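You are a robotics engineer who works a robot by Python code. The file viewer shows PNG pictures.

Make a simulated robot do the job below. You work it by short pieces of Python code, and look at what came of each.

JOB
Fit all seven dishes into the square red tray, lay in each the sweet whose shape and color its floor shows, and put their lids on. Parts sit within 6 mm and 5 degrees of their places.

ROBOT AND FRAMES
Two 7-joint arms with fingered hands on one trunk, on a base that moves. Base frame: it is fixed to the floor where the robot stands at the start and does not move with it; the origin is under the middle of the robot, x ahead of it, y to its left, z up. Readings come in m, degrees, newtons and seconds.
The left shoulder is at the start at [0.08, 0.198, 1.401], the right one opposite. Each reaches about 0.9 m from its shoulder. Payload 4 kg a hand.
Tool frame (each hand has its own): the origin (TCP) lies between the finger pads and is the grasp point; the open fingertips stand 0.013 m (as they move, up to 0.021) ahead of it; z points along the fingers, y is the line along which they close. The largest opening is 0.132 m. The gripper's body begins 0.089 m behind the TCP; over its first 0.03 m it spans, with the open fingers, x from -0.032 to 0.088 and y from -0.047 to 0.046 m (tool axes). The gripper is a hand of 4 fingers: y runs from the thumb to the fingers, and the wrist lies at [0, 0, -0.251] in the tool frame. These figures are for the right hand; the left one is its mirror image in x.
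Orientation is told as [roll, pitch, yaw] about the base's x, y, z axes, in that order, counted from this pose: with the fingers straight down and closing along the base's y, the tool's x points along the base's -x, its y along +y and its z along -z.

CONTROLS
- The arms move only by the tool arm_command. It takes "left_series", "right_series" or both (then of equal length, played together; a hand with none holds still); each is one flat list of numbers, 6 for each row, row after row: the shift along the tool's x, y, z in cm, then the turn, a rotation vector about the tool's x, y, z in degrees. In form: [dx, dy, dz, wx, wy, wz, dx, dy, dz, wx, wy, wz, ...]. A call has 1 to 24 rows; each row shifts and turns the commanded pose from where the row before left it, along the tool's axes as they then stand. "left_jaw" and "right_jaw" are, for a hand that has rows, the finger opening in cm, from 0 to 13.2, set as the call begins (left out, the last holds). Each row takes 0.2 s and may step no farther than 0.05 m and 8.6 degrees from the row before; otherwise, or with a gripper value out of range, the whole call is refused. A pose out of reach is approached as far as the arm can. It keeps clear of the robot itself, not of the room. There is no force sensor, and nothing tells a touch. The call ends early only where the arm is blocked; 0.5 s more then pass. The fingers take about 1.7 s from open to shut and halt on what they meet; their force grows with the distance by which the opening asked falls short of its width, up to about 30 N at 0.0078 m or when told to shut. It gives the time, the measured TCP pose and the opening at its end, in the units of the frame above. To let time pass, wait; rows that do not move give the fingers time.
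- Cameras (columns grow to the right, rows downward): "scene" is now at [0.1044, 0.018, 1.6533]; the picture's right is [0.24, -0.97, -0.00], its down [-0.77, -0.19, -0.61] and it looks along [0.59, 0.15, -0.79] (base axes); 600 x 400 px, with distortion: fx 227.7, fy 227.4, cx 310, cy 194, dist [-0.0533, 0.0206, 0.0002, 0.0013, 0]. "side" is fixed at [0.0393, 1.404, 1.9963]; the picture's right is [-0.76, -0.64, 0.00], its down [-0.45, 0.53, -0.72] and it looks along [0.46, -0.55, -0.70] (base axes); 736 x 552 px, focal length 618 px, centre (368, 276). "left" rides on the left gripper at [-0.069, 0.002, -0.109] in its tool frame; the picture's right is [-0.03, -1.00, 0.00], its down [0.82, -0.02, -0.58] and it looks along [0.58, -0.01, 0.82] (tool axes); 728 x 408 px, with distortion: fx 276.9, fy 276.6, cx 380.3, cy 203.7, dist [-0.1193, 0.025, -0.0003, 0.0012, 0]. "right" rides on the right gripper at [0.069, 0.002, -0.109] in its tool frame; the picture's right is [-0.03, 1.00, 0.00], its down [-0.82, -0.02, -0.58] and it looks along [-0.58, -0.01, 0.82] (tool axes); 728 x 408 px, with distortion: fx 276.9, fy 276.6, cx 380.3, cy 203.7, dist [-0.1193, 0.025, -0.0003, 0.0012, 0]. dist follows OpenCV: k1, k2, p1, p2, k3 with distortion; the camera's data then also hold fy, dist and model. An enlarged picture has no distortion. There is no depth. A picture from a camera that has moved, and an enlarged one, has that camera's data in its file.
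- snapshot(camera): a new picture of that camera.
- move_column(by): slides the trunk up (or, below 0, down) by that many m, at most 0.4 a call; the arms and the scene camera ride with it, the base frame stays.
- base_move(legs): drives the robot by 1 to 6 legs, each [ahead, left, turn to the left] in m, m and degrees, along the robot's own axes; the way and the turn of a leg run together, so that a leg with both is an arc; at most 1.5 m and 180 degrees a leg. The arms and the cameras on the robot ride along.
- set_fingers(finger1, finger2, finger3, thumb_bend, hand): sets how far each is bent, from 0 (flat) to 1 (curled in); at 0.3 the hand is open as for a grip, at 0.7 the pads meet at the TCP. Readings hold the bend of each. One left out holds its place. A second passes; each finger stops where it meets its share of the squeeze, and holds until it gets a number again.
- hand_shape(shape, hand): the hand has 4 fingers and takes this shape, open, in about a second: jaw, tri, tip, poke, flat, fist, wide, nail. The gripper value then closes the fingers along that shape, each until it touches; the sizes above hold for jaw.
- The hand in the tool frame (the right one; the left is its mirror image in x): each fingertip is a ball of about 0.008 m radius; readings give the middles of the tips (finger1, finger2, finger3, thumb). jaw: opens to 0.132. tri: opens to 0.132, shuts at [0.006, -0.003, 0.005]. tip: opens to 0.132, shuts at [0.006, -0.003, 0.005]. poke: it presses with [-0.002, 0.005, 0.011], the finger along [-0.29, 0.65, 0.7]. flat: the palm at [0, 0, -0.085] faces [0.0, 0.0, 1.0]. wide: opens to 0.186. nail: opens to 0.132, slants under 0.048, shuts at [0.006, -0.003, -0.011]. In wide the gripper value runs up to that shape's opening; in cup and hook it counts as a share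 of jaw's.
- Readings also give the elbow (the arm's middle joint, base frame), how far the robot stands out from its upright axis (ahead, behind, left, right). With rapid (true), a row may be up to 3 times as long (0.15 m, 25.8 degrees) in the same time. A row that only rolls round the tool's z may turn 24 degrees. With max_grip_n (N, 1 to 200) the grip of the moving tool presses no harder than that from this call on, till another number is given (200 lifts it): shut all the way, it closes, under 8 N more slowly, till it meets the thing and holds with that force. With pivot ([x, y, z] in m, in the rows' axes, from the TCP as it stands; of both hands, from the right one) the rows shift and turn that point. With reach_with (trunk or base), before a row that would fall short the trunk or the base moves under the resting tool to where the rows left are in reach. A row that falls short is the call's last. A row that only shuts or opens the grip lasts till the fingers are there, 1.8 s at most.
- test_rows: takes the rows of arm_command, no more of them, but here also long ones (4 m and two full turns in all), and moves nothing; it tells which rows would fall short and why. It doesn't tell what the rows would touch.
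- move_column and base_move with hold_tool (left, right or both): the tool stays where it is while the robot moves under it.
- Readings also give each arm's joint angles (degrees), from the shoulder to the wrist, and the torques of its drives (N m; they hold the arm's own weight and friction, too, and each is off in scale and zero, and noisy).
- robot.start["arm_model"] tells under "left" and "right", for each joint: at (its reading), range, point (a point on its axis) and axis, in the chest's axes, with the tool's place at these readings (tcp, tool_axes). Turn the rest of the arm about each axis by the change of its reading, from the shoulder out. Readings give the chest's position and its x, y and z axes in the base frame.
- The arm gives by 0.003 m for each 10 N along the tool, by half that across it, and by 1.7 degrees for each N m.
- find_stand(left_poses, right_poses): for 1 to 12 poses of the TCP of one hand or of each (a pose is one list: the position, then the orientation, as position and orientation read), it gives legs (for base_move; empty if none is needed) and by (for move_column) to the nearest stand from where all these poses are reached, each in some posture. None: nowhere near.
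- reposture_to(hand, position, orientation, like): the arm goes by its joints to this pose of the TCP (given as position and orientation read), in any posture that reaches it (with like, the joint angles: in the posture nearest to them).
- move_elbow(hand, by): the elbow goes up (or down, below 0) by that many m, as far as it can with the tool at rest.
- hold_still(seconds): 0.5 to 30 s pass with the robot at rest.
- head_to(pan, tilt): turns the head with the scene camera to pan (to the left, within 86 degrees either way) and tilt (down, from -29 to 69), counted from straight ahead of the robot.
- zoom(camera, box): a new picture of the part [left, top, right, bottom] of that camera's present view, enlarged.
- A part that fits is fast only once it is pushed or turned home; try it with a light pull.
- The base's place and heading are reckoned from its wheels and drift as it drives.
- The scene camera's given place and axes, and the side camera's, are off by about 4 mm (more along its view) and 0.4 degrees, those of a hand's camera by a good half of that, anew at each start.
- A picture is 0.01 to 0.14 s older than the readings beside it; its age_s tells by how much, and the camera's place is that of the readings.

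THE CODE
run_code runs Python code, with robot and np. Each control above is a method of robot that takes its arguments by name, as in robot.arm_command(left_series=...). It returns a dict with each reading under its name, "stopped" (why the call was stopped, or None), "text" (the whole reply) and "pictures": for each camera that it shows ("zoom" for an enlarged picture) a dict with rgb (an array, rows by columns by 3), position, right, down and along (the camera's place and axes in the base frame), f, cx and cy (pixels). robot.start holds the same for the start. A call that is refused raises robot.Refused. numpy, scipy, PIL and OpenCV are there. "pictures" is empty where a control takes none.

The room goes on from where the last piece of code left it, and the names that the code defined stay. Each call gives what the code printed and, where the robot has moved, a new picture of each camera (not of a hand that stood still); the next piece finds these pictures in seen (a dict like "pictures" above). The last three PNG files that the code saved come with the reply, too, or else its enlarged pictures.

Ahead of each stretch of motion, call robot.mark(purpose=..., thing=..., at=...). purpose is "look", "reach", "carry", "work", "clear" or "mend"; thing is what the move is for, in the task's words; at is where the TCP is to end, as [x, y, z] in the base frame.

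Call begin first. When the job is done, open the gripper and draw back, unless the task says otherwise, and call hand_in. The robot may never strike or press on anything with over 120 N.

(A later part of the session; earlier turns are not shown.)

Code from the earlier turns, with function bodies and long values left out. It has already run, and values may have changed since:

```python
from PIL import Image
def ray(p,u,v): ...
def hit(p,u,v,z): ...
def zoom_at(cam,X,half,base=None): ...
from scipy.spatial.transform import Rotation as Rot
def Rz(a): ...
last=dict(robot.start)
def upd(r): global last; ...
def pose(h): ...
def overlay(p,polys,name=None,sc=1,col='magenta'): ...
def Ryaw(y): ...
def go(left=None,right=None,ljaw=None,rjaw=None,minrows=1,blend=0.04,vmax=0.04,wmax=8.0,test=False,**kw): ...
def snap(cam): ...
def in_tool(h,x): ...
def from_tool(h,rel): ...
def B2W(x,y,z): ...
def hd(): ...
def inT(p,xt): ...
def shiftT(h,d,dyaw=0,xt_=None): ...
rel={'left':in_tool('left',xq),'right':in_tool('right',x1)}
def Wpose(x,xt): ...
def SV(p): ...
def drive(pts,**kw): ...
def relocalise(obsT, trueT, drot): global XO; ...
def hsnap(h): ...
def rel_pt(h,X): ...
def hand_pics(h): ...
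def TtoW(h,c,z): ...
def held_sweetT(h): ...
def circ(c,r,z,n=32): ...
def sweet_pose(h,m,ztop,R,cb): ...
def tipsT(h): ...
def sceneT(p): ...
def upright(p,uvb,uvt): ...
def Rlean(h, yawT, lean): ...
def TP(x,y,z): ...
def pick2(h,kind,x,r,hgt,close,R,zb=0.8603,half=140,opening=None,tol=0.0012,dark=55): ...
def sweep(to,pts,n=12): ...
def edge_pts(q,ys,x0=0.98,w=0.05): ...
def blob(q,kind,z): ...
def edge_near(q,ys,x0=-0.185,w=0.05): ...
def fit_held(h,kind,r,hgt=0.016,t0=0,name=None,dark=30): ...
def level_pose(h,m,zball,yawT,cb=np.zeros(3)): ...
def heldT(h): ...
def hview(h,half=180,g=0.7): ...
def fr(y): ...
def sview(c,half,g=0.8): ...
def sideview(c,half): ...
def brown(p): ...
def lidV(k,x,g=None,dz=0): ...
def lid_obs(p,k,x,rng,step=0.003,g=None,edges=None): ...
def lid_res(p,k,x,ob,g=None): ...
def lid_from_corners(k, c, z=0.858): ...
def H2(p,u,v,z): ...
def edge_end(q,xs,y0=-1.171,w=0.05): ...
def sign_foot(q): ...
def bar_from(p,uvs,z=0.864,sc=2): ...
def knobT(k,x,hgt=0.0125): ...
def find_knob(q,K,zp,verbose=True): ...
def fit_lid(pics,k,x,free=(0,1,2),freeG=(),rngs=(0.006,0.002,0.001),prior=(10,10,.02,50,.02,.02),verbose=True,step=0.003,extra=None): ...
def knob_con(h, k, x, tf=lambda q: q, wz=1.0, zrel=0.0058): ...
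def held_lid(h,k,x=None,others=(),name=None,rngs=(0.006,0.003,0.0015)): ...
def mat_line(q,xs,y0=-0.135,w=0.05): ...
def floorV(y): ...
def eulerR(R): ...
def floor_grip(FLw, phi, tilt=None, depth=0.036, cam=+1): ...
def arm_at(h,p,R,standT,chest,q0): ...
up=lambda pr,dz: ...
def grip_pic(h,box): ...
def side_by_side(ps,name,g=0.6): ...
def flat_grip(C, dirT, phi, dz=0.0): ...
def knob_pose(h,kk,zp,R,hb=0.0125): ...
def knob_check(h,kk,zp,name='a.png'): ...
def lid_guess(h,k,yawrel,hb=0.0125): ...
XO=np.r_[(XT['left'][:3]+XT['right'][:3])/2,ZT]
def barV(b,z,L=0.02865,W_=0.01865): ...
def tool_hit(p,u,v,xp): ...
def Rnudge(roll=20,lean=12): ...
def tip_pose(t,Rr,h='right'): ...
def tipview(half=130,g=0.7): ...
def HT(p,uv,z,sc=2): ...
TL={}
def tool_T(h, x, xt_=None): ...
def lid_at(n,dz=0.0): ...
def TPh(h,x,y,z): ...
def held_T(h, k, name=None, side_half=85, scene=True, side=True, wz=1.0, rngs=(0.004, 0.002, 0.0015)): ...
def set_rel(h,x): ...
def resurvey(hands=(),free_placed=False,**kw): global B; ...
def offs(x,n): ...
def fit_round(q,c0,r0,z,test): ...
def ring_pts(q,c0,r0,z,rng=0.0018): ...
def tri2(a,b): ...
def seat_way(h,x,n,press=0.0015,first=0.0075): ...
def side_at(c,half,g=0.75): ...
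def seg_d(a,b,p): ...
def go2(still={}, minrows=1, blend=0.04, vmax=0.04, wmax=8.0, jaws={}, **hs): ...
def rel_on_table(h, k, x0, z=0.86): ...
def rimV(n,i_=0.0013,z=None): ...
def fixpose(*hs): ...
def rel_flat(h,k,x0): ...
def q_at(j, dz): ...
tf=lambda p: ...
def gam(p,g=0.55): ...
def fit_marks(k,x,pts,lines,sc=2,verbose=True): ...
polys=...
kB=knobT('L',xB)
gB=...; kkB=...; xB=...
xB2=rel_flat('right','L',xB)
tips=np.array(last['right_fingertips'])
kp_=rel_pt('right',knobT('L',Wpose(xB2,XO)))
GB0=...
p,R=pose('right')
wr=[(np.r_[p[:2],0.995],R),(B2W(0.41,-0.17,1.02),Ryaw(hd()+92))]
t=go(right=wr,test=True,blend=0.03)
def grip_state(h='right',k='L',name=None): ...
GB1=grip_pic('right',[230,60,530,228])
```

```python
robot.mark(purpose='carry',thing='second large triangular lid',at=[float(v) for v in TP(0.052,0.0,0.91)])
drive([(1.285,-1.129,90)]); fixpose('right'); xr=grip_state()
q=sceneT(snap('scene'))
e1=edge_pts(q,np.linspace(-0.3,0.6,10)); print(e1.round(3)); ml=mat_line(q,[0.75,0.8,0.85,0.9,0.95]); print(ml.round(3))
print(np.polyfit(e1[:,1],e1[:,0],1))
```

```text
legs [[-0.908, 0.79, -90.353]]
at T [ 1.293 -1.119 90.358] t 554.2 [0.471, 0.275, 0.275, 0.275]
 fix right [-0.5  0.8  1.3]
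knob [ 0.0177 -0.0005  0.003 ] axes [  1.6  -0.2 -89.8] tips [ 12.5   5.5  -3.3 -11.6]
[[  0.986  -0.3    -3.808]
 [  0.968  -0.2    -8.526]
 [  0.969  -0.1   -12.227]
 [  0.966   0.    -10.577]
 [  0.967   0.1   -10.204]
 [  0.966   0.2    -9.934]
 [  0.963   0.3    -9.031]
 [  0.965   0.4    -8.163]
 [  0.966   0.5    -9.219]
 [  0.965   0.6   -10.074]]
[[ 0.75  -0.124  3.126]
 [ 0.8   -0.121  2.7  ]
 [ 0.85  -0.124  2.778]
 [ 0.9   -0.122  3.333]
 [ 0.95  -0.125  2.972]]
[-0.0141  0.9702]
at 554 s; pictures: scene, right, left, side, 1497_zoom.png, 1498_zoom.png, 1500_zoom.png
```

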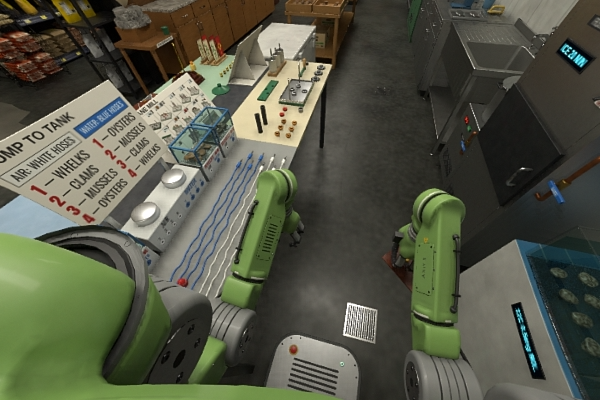

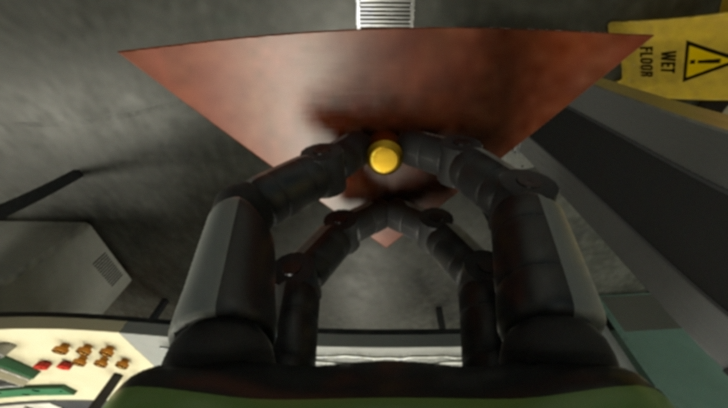

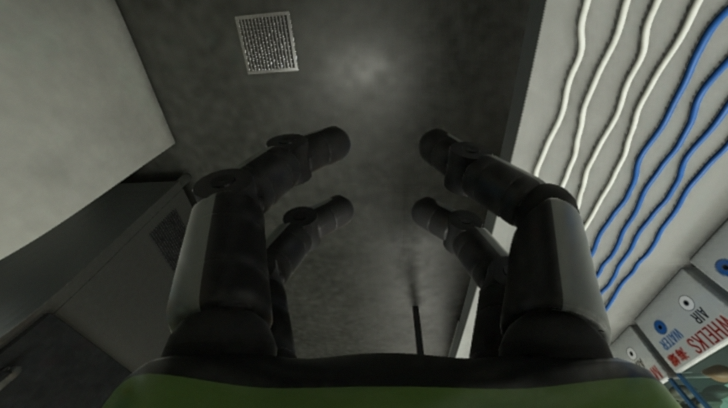

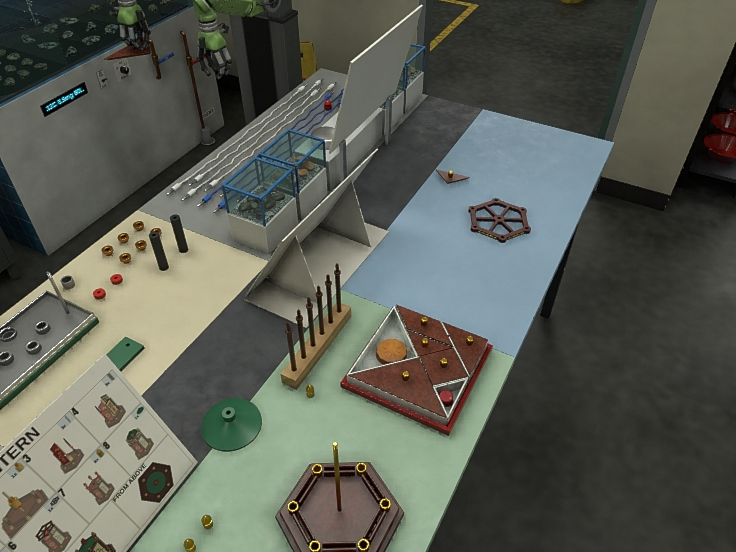

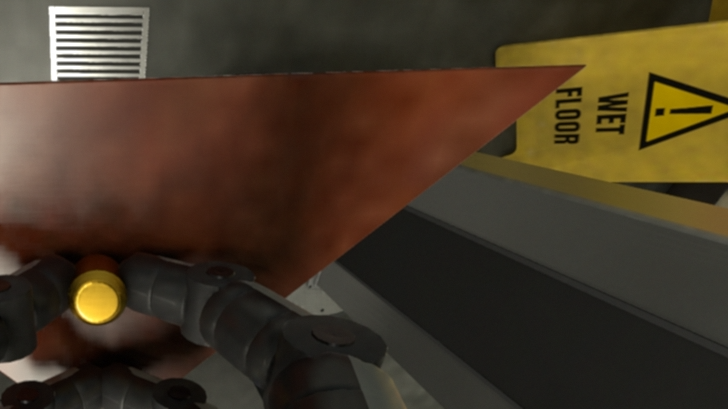

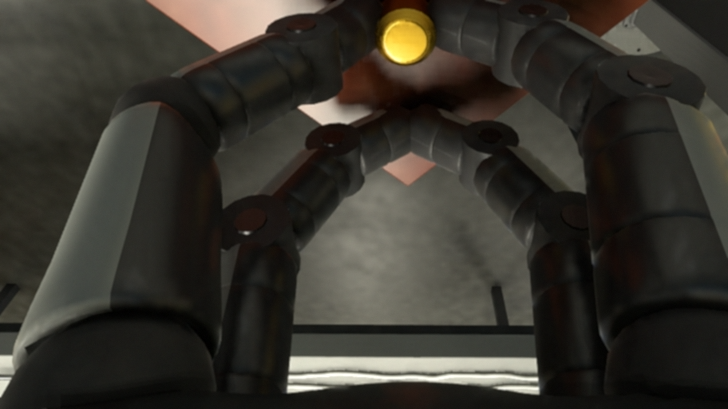

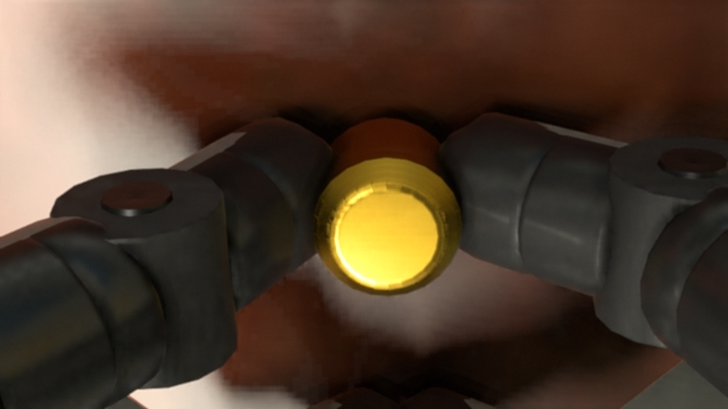

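```python
relocalise((0.968,-0.123),(0.975,-0.135),0.3)
def base_clear(to,pt,rc=0.11,hw=0.275):
    S=sweep(to,[(0,0),(1,0)],n=40); d=[]
    for cx,cy,ax,ay in S:
        e=np.array([ax-cx,ay-cy]); v=np.array(pt)-[cx,cy]; l=np.abs([v@e,v@[-e[1],e[0]]])-(hw-rc); d.append(np.linalg.norm(np.maximum(l,0))-rc)
    return round(min(d),3)
print('sign',base_clear((0.925,-1.484,0),(1.318,-1.695)),base_clear((0.925,-1.484,0),(1.49,-1.545)),'leg',base_clear((0.925,-1.484,0),(0.933,-1.129)))
print('sign feet now',hit(inT(hsnap('right'),XO),610,22,0).round(3))
if base_clear((0.925,-1.484,0),(1.318,-1.695))>0.04:
    drive([(0.925,-1.484,0)]); fixpose('right'); xr=grip_state(name='a.png')
    ql=inT(hsnap('left'),XO); print('sign',sign_foot(ql).round(3))
```

```text
XO [ 0.334   0.6699 18.3752  0.8505] base [ 1.295 -1.132 90.058]
sign 0.025 0.034 leg 0.08
sign feet now [ 1.575 -1.566  0.   ]
at 554 s; pictures: none, as the robot has not moved
```

```python
sg=[np.array([1.318,-1.695])*(1-s)+np.array([1.575,-1.566])*s for s in np.linspace(0,1,6)]
for to in [(0.925,-1.484,0),(0.925,-1.46,0),(0.89,-1.47,0),(0.86,-1.475,0),(0.90,-1.455,0),(0.88,-1.465,0)]:
    print(to,'sign',min(base_clear(to,p) for p in sg),'leg',base_clear(to,(0.933,-1.129))-0.02,'column-table',base_clear(to,(0.975,-1.171),rc=0.02,hw=0.2))
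```

```text
(0.925, -1.484, 0) sign 0.025 leg 0.06 column-table 0.098
(0.925, -1.46, 0) sign 0.036 leg 0.036000000000000004 column-table 0.082
(0.89, -1.47, 0) sign 0.033 leg 0.045 column-table 0.083
(0.86, -1.475, 0) sign 0.032 leg 0.043 column-table 0.079
(0.9, -1.455, 0) sign 0.039 leg 0.030999999999999996 column-table 0.074
(0.88, -1.465, 0) sign 0.036 leg 0.03899999999999999 column-table 0.077
at 554 s; pictures: none, as the robot has not moved
```

```python
drive([(0.88,-1.465,0)]); fixpose('right'); xr=grip_state(name='a.png')
ql=inT(hsnap('left'),XO); sf=sign_foot(ql); print('sign',sf.round(3))
```

```text
legs [[-0.587, 0.065, -90.058]]
at T [ 0.892 -1.463  1.058] t 558.6 [0.474, 0.275, 0.275, 0.275]
 fix right [-1.   2.9 -0.3]
knob [ 0.0176 -0.0007  0.0027] axes [  1.8  -0.1 -90.1] tips [ 12.5   5.5  -3.3 -11.6]
sign [ 1.329 -1.702  0.   ]
at 559 s; pictures: scene, right, left, side, a.png
```

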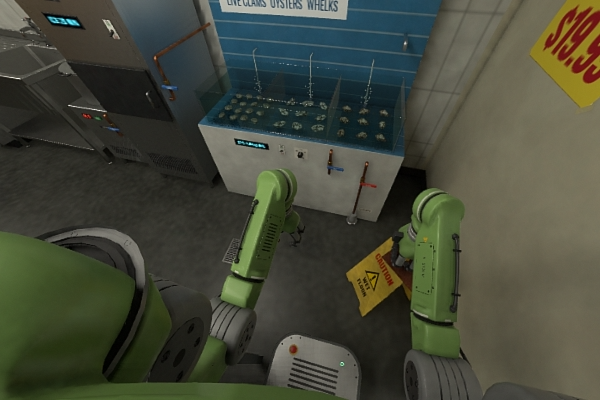

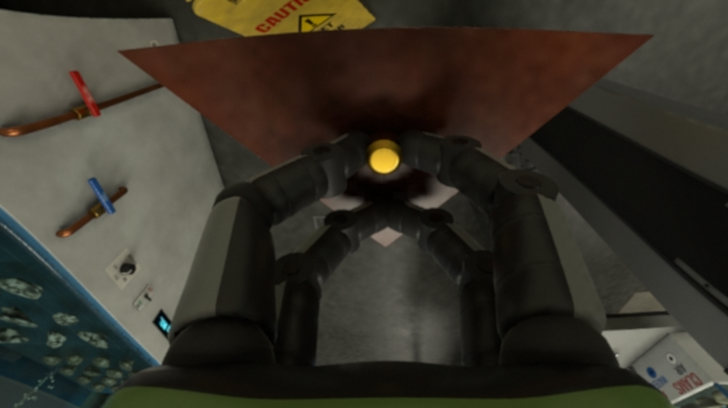

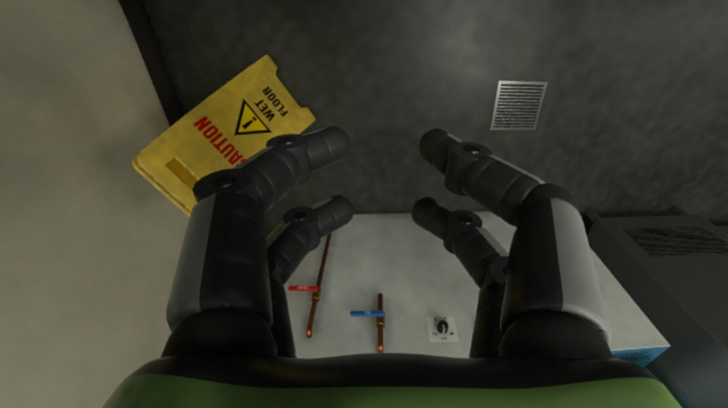

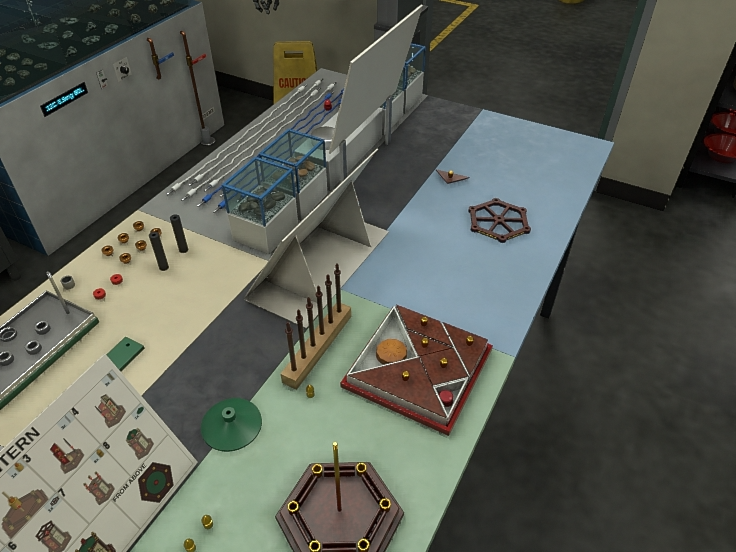

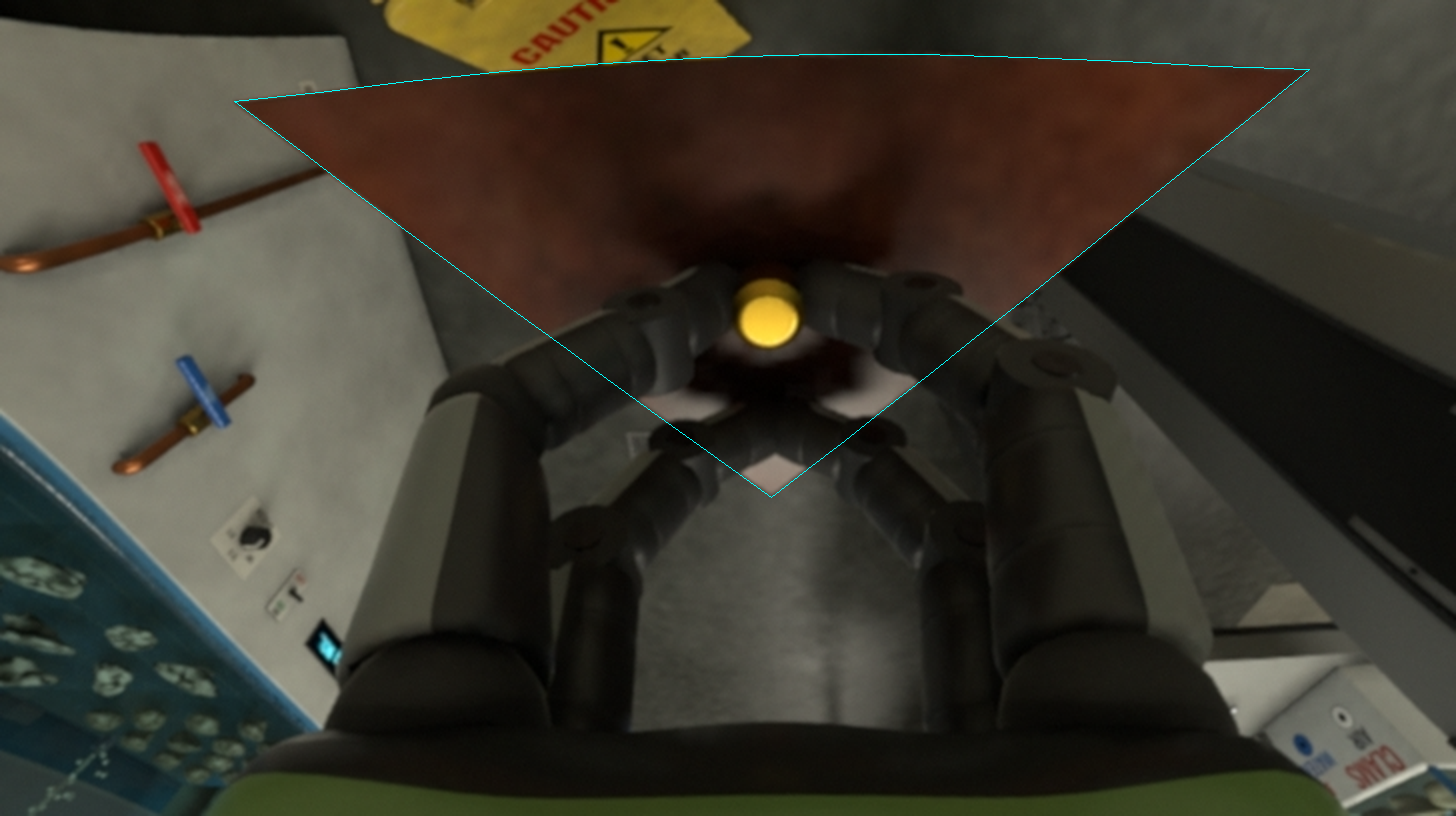

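```python
relocalise(sf[:2],(1.318,-1.695),0.0)
drive([(-0.56,-1.484,0)]); fixpose('right'); xr=grip_state()
ql=inT(hsnap('left'),XO)
en=edge_near(ql,np.linspace(-1.14,-1.0,5)); ee=edge_end(ql,[-0.16,-0.14,-0.12,0.15,0.2,0.25],w=0.04); print(en.round(3),ee.round(3))
q=sceneT(snap('scene')); e2=edge_near(q,np.linspace(-1.05,-0.6,10)); print(e2.round(3))
overlay(ql,polys+[circ((-0.143,-1.133),0.02,0.0)],'a.png',sc=2,col='cyan')
```

```text
XO [ 0.3469  0.6664 18.3752  0.8505] base [ 0.88  -1.455  1.058]
legs [[-1.441, -0.015, -1.058]]
at T [-0.555 -1.474 -0.263] t 565.7 [0.471, 0.275, 0.275, 0.275]
 fix right [ 0.3  1.  -0.2]
knob [ 0.0176 -0.0003  0.0028] axes [  1.7   0.  -89.9] tips [ 12.5   5.5  -3.3 -11.6]
[[-0.188 -1.14  16.75 ]
 [-0.188 -1.105 18.676]
 [-0.189 -1.07  17.61 ]
 [-0.19  -1.035 17.563]
 [-0.191 -1.    17.675]] [[-0.16  -1.185 12.49 ]
 [-0.14  -1.185 11.011]
 [-0.12  -1.185 11.49 ]
 [ 0.15  -1.178  9.697]
 [ 0.2   -1.177  9.568]
 [ 0.25  -1.176  9.209]]
[[-0.189 -1.05   8.79 ]
 [-0.191 -1.     9.786]
 [-0.192 -0.95   9.802]
 [-0.192 -0.9    9.665]
 [-0.194 -0.85   9.569]
 [-0.195 -0.8   10.078]
 [-0.195 -0.75   9.267]
 [-0.197 -0.7   10.139]
 [-0.196 -0.65   9.355]
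 [-0.199 -0.6    9.254]]
at 566 s; pictures: scene, right, left, side, a.png
```

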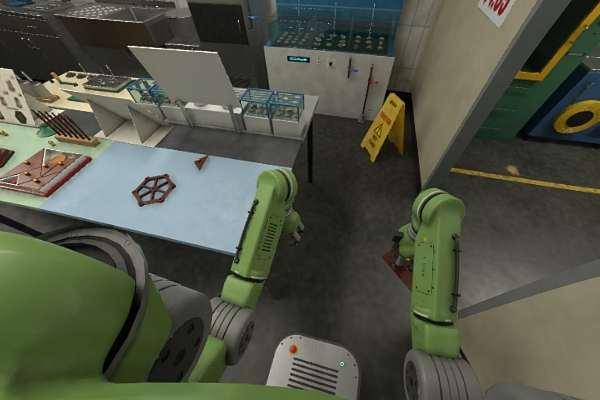

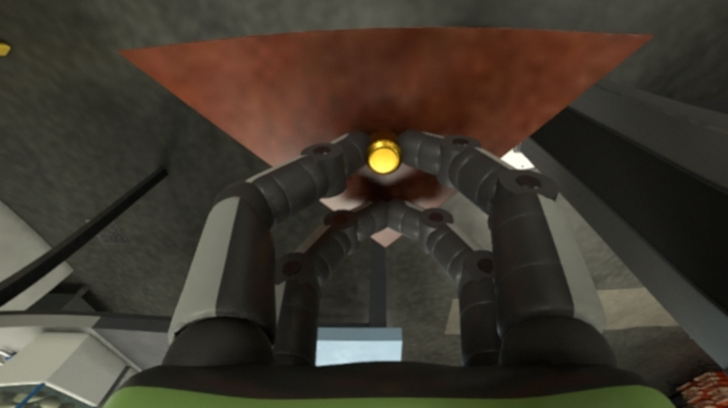

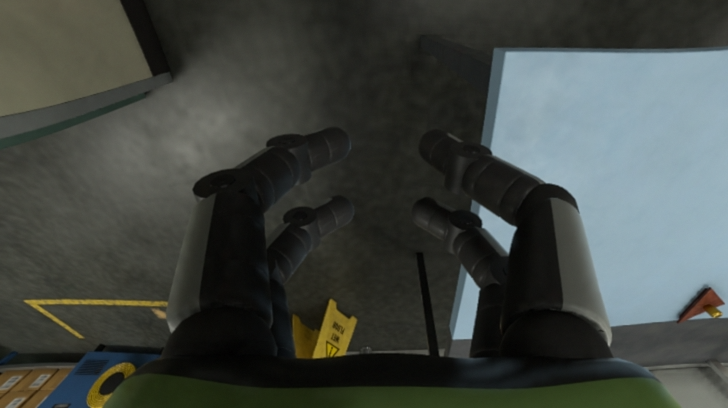

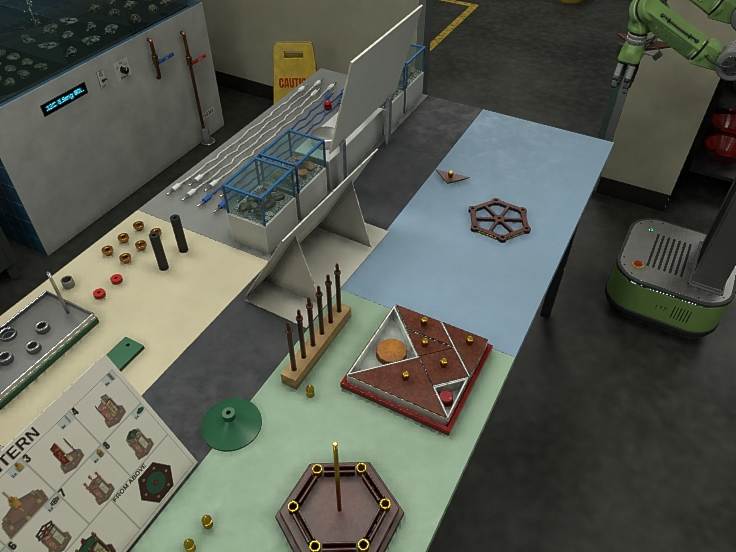

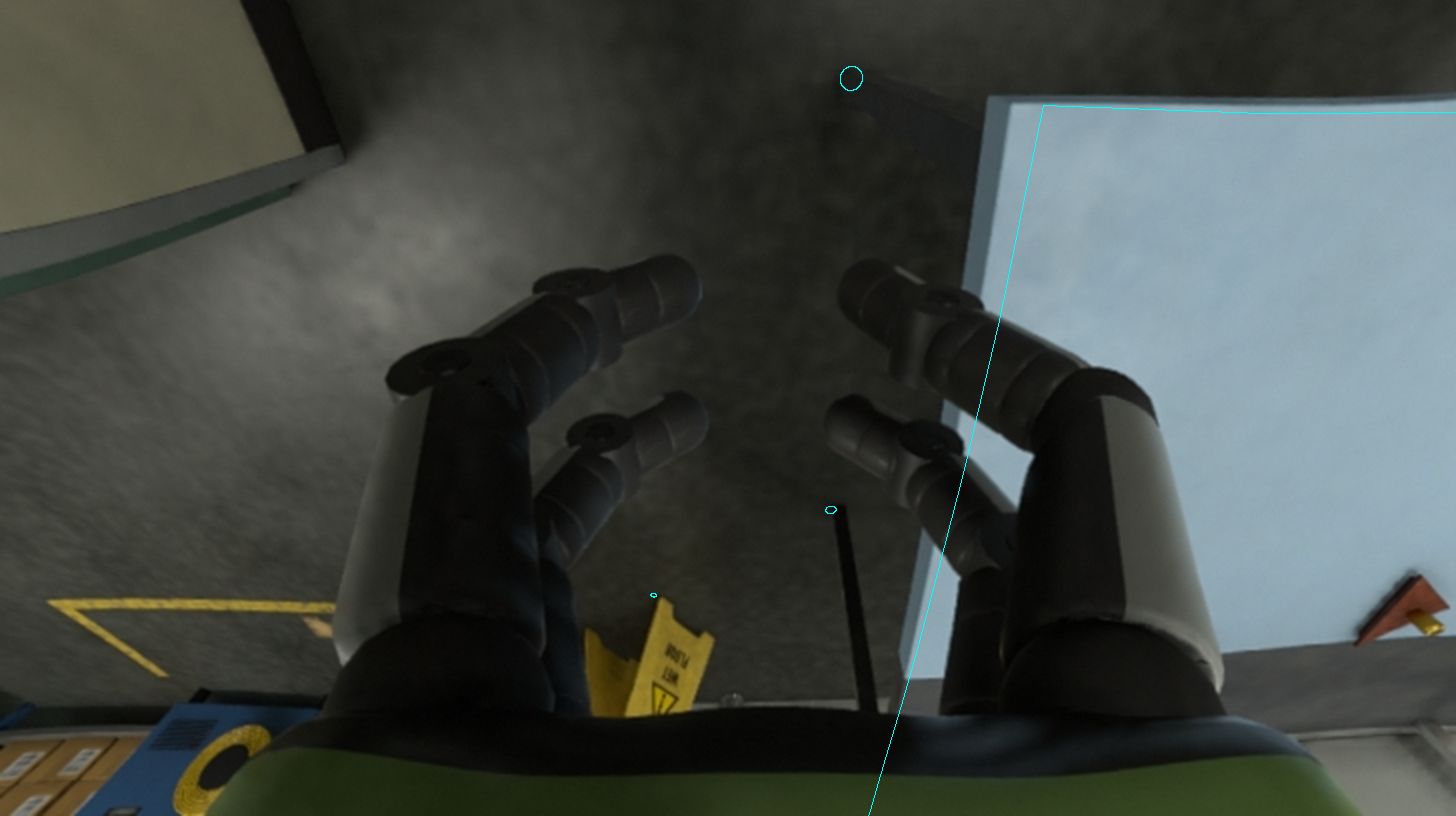

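```python
relocalise((-0.187,-1.186),(-0.185,-1.171),1.25)
robot.mark(purpose='reach',thing='second small triangular lid',at=[float(v) for v in TP(0.24,-0.718,0.876)])
drive([(-0.53,-0.94,0),(-0.375,-0.775,0)]); fixpose('left','right'); xr=grip_state()
q=sceneT(snap('scene')); qz=sceneT(zoom_at('scene',TP(0.22,-0.716,0.86),40)); overlay(qz,[lidV(*TL['s2'])],'a.png',sc=2,col='cyan')
ql=inT(hsnap('left'),XO); overlay(ql,[lidV(*TL['s2'])],'b.png',sc=2,col='cyan')
print(edge_near(q,[-1.1,-0.85,-0.8,-0.75,-0.7,-0.35,-0.3]).round(3))
```

```text
XO [ 0.3243  0.647  19.6252  0.8505] base [-0.559 -1.451 -1.513]
legs [[0.022, 0.511, 1.513], [0.155, 0.165, 0.0]]
at T [-0.376 -0.782  0.368] t 570.9 [0.473, 0.275, 0.275, 0.275]
 fix left [ 1.5  1.4 -0.7]
 fix right [-0.6  1.9  1.2]
knob [ 0.0176 -0.0006  0.003 ] axes [  1.2   0.2 -90. ] tips [ 12.5   5.5  -3.3 -11.6]
[[-0.162 -1.1    3.004]
 [-0.192 -0.85  16.376]
 [-0.192 -0.8   16.944]
 [-0.192 -0.75  16.559]
 [-0.193 -0.7   11.819]
 [-0.178 -0.35   9.4  ]
 [-0.176 -0.3    6.165]]
at 571 s; pictures: scene, right, left, side, a.png, b.png
```

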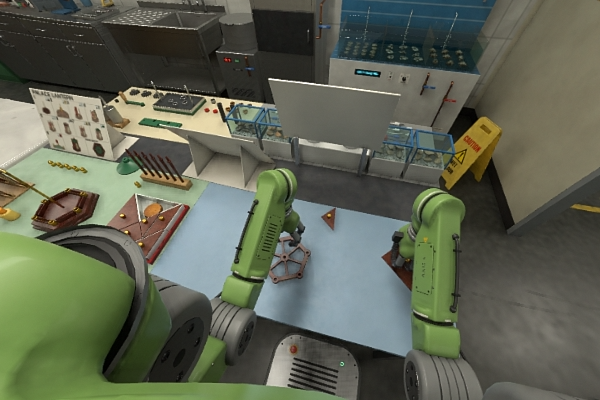

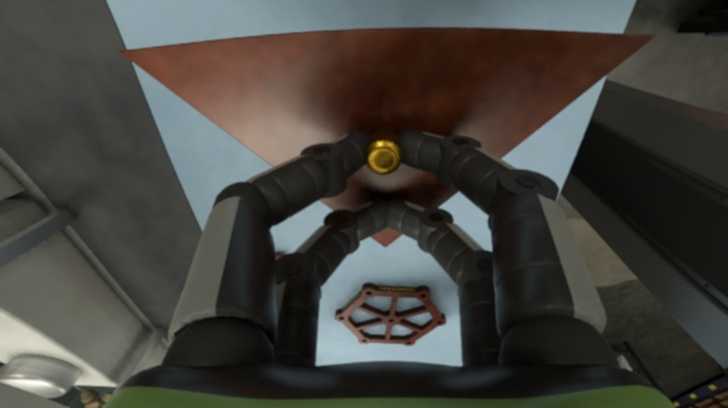

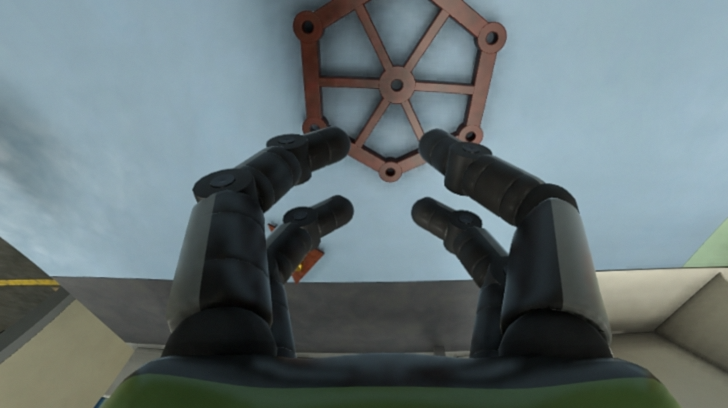

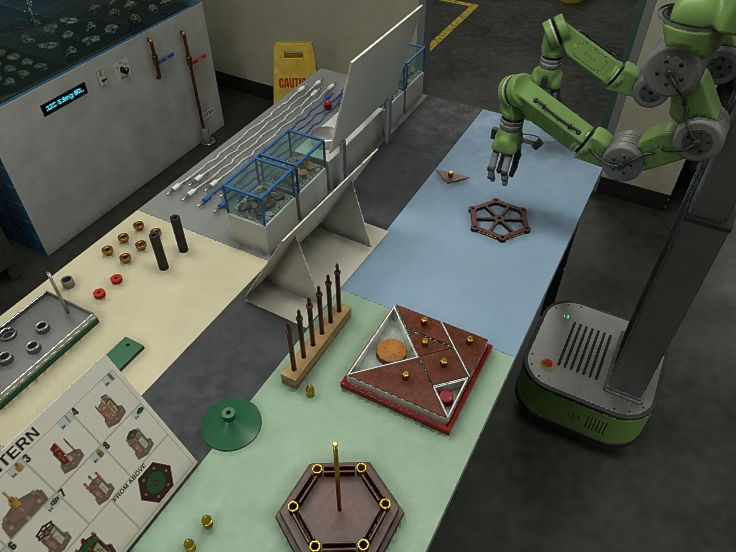

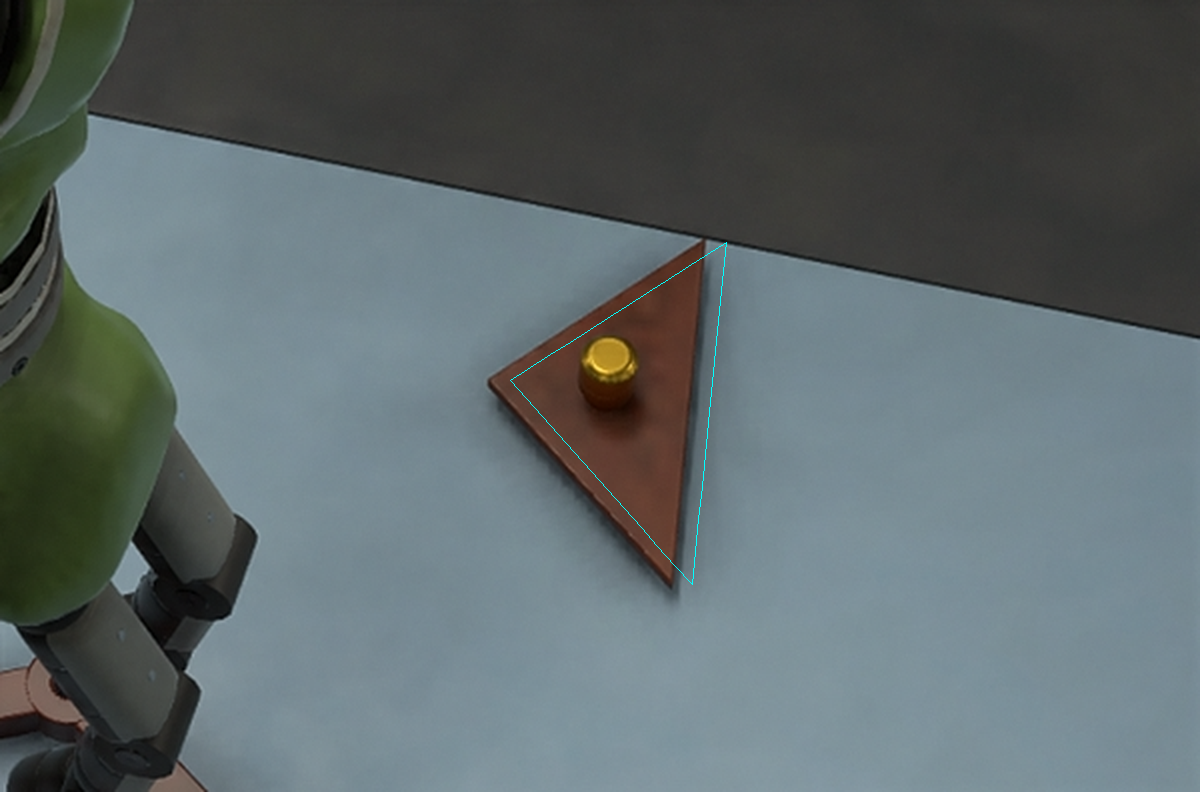

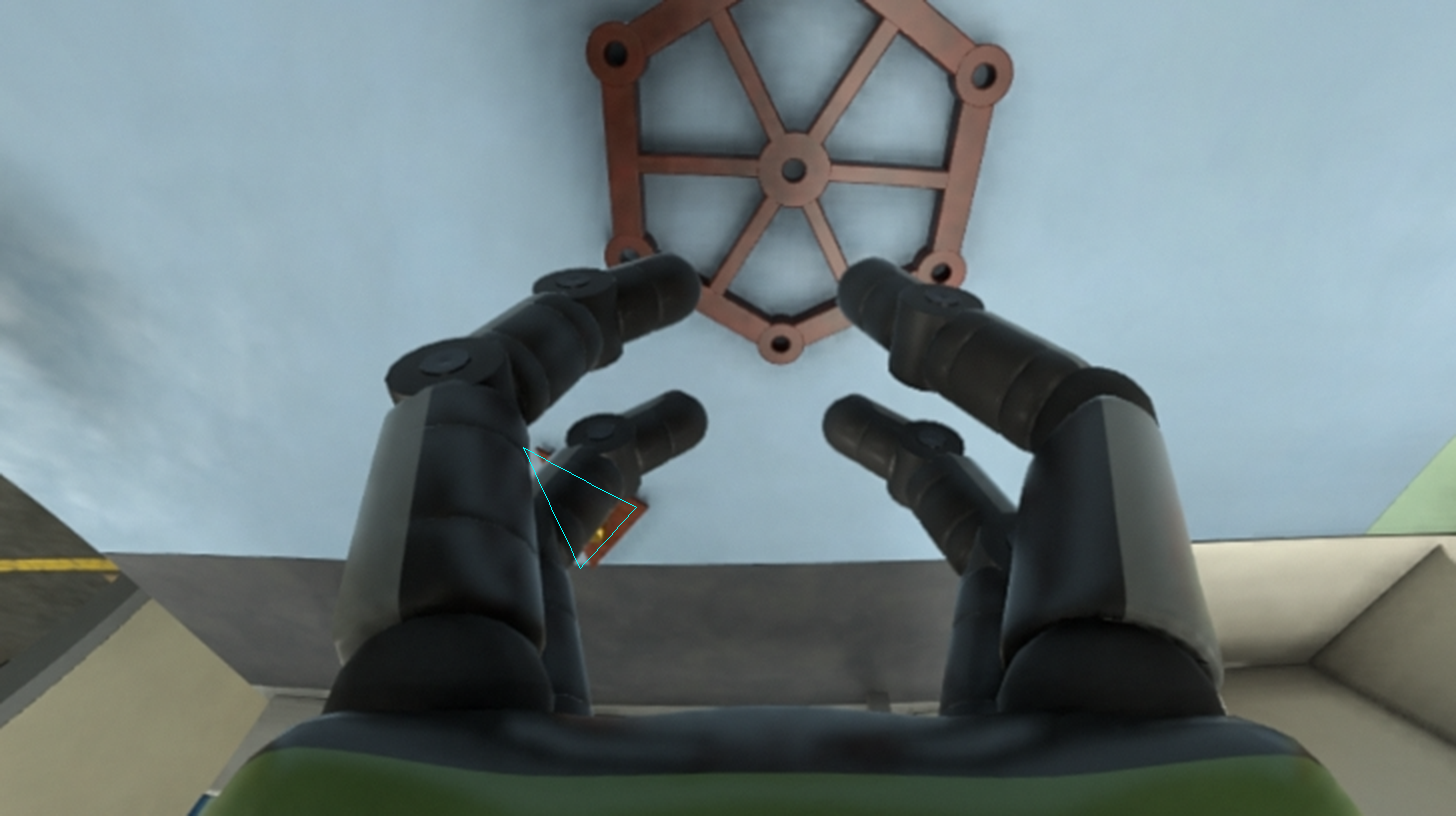

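```python
x2s=lid_from_corners('S',HT(qz,[(672,584),(704,240),(489,382)],0.859),0.859); x2s=fit_lid([qz],'S',x2s,rngs=(0.004,0.002)); k2=knobT('S',x2s); print(k2.round(4))
s0=SV(snap('side'))
for a,b in (((268,78),(352,60)),((400,95),(420,6))): print('board top',tri2(ray(q,*a),ray(s0,*b)))
R2=Rlean('left',182,0); g2=knob_pose('left',k2[:2],0.859,R2); h2=(g2[0]+[0,0,0.028],R2)
wl=[(h2[0]+np.r_[Rz(XO[2])@[-0.03,0.02],0.045],R2),h2]
t=go(left=wl+[g2],test=True,blend=0.03)
```

```text
lid S [ 0.2203 -0.7345  5.7719  0.859   0.      0.    ] {} [('34/34', 0.18), ('22/23', 0.22), ('22/23', 0.2)] rms 0.23 
[ 0.2178 -0.7098  0.8715]
board top (array([ 0.4102, -0.4403,  1.3105]), np.float64(0.002591350017287772))
board top (array([ 0.4207, -0.8584,  1.3011]), np.float64(0.0023745691213194627))
10 rows; every row is in reach
left fingertips at the last pose, as now bent (base frame): [[0.776, 0.029, 0.873], [0.809, 0.042, 0.873], [0.792, 0.085, 0.873], [0.758, 0.071, 0.873]]
at 571 s; pictures: scene, side
```

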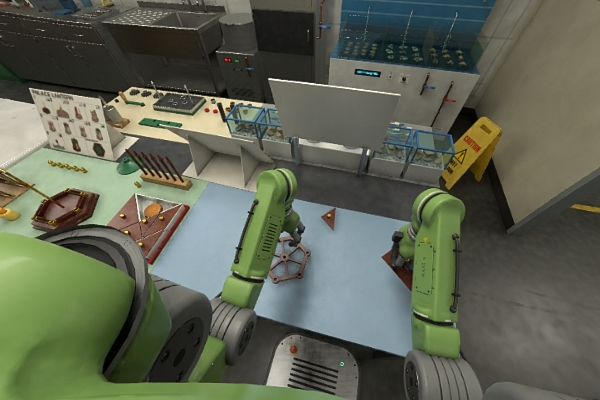

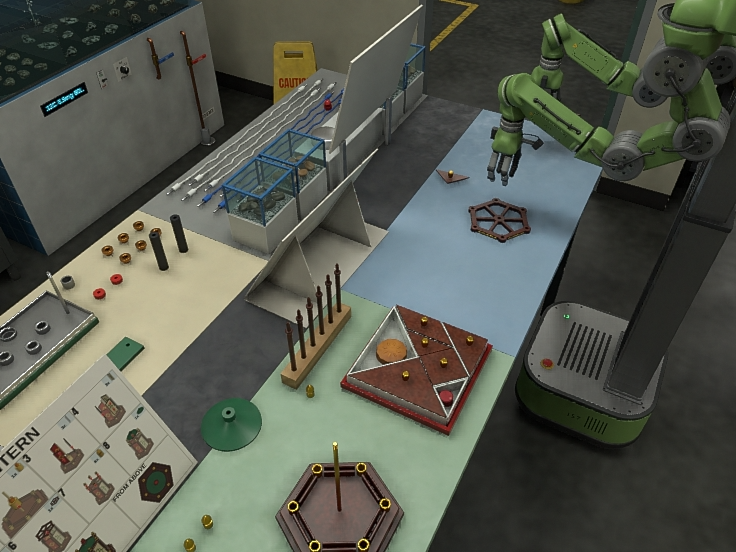

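```python
R2=Rlean('left',202,0); g2=knob_pose('left',k2[:2],0.859,R2); h2=(g2[0]+[0,0,0.028],R2)
wl=[(h2[0]+np.r_[Rz(XO[2])@[-0.03,0.02],0.045],R2),h2]
t=go(left=wl+[g2],test=True,blend=0.03)
if 'every row is in reach' in t['text']:
    go2(left=wl,blend=0.03); fixpose('left')
    x2s=fit_lid([inT(p,XO) for p in hand_pics('left')],'S',x2s,free=(0,1,2,3),rngs=(0.006,0.003,0.0015)); k2=knobT('S',x2s); print(k2.round(4))
    kk2,d2=knob_check('left',k2[:2],x2s[3],'c.png')
    if np.linalg.norm(kk2-k2[:2])<0.0015 and 0.856<x2s[3]<0.863:
        g2=knob_pose('left',(kk2+k2[:2])/2,x2s[3],Ryaw(last['left_orientation'][2]))
        go2(left=[(g2[0]+[0,0,0.012],g2[1],0.015),g2+(0.007,)],blend=0.004); fixpose('left')
        x2s=fit_lid([inT(p,XO) for p in hand_pics('left')],'S',x2s,free=(0,1,2,3),rngs=(0.004,0.002,0.0015)); print(knobT('S',x2s).round(4),rel_pt('left',knobT('S',Wpose(x2s,XO))).round(4))
        kk2,d2=knob_check('left',kk2,x2s[3],'b.png')
```

```text
10 rows; every row is in reach
left fingertips at the last pose, as now bent (base frame): [[0.782, 0.033, 0.873], [0.809, 0.057, 0.873], [0.779, 0.092, 0.873], [0.751, 0.067, 0.873]]
left 9 rows; at [0.7805 0.061  0.9073] [0.2, 0.3, -138.5] err mm [-1.1 -3.4  2.8] gap 0.0305 tips [ 22.   22.9 -23.5 -21.9] q [-13, 31, 18, 44, 143, 113, 87]
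 fix left [ 0.5  1.1 -0.2]
lid S [ 0.2229 -0.7328  5.9146  0.8609  0.      0.    ] {} [('17/17', 0.03), ('54/54', 0.01), ('20/20', 0.02)] rms 0.10 
[ 0.2203 -0.7081  0.8734]
knob [ 220.06 -708.26    7.57] inl 161/161
knob rel [-0.0144 -0.0016  0.0336]
tips over plate [40.9 41.7 41.4 41. ]
left 5 rows; at [0.7844 0.0665 0.8776] [-0.2, -0.4, -138.4] err mm [ 1.1 -0.2 -0.8] gap 0.0305 tips [ 22.   22.9 -23.5 -21.9] q [-13, 36, 11, 39, 147, 105, 91]
 fix left [-0.5  1.8 -1.3]
lid S [ 0.2233 -0.7324  5.849   0.8599  0.      0.    ] {} [('7/7', -0.01), ('25/25', 0.02), ('16/16', 0.01)] rms 0.09 
[ 0.2208 -0.7076  0.8724] [-0.0195  0.0009  0.004 ]
knob [ 220.49 -707.85    7.56] inl 198/198
knob rel [-0.0199  0.001   0.004 ]
tips over plate [11.3 11.6 11.6 11.6]
at 575 s; pictures: scene, left, side, c.png, b.png
```

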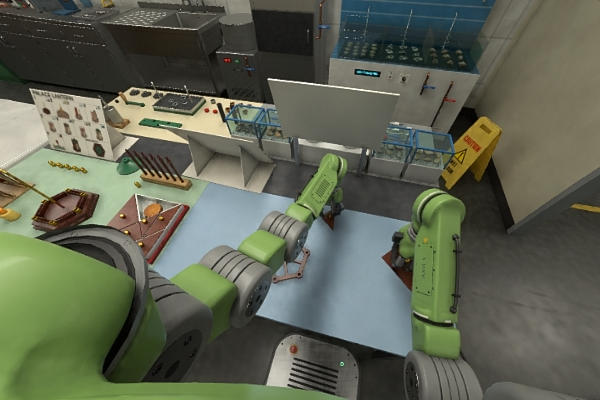

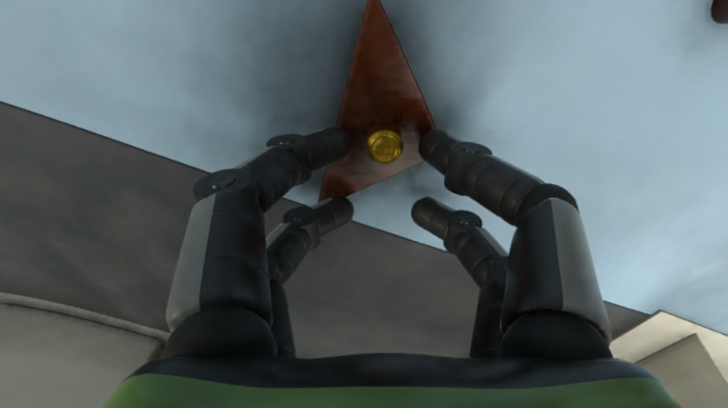

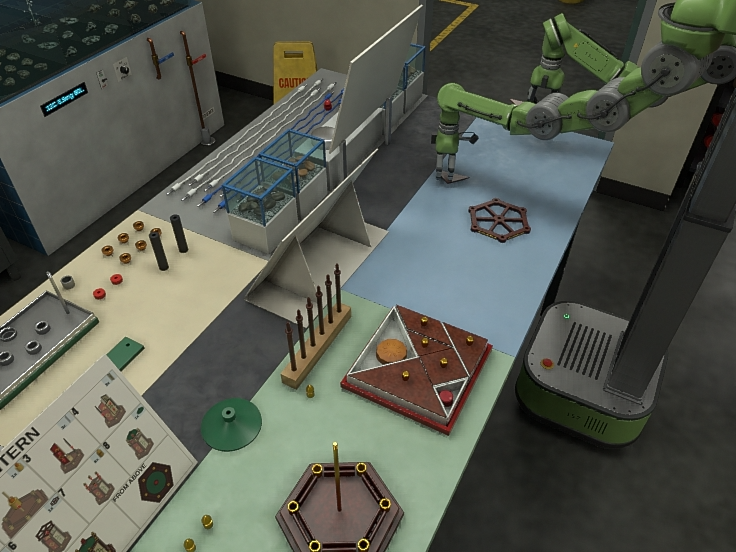

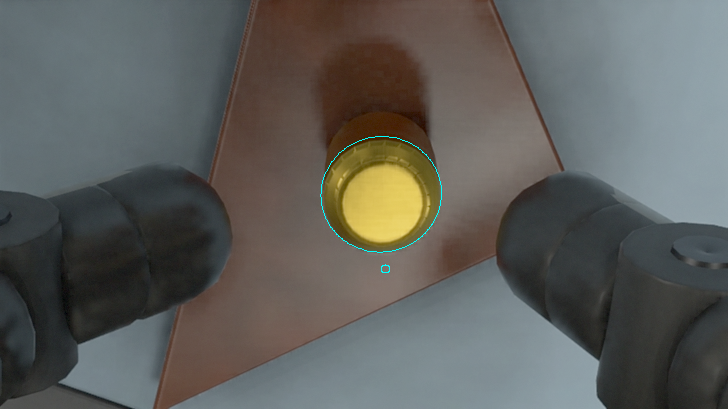

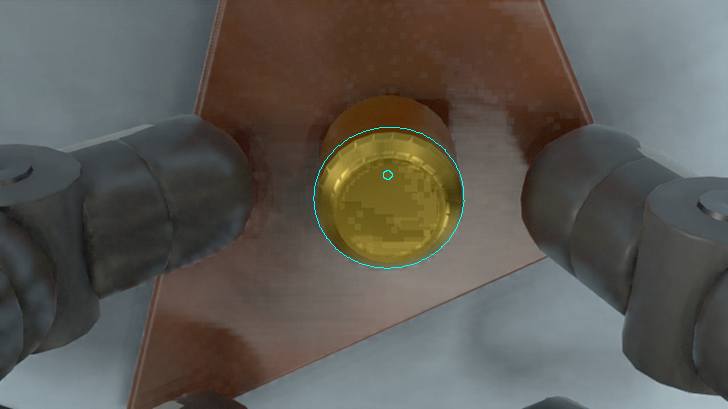

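```python
r=upd(robot.arm_command(left_series=[-0.03,0,-0.03,0,0,0]+[0.]*6*8,left_jaw=0.0)); fixpose('left'); print(last['left_fingertips'],last['time_s'])
x2b=rel_on_table('left','S',x2s,z=0.860)
tips=np.array(last['left_fingertips']); kp_=rel_pt('left',knobT('S',Wpose(x2b,XO)))
p,R=pose('left'); yl=last['left_orientation'][2]+(-89.6-x2b[2])
wl=[(p+[0,0,0.03],R,0.02),(p+np.r_[Rz(XO[2])@[-0.03,0.015],0.075],Ryaw(last['left_orientation'][2]-15)),(B2W(0.41,0.18,1.0),Ryaw(yl))]
t=go(left=wl,test=True,blend=0.02)
if 0.021<tips[0,1]-tips[3,1]<0.028 and abs(kp_[0]+0.0192)<0.0018 and 'every row is in reach' in t['text']:
    robot.mark(purpose='carry',thing='second small triangular lid',at=[float(v) for v in TP(-0.09,0.042,0.91)])
    go2(left=wl,blend=0.02); fixpose('left'); xl=grip_state('left','S','a.png')
```

```text
fix left [-0.2 -0.8  1. ]
[[-0.0171, 0.0115, 0.0043], [0.0179, 0.005, 0.0028], [0.0177, -0.005, 0.0026], [-0.0188, -0.0119, 0.004]] 577.9
lid S [ 0.2219 -0.7335  7.6357  0.8625  0.      0.    ] {} [('12/13', 0.27), ('21/21', 0.23), ('19/19', -0.08)] rms 0.22 [ 0.8  0.2  0.3 -0.1]
  knob in tool [-0.0195  0.0011  0.003 ]
16 rows; every row is in reach
left fingertips at the last pose, as now bent (base frame): [[0.536, 0.1, 0.995], [0.562, 0.074, 0.996], [0.57, 0.08, 0.996], [0.555, 0.114, 0.995]]
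left 16 rows; at [0.5555 0.0909 0.999 ] [-0.1, -0.1, 124.6] err mm [-0.3 -0.7 -1. ] gap 0.0102 tips [ 11.5   5.   -5.  -11.9] q [-3, -39, 80, 69, 124, 143, -39]
 fix left [-0.1  2.8 -0.5]
knob [-0.0194  0.0012  0.0032] axes [  0.1  -1.  165.2] tips [ 11.5   5.   -5.  -11.9]
at 582 s; pictures: scene, left, side, a.png
```

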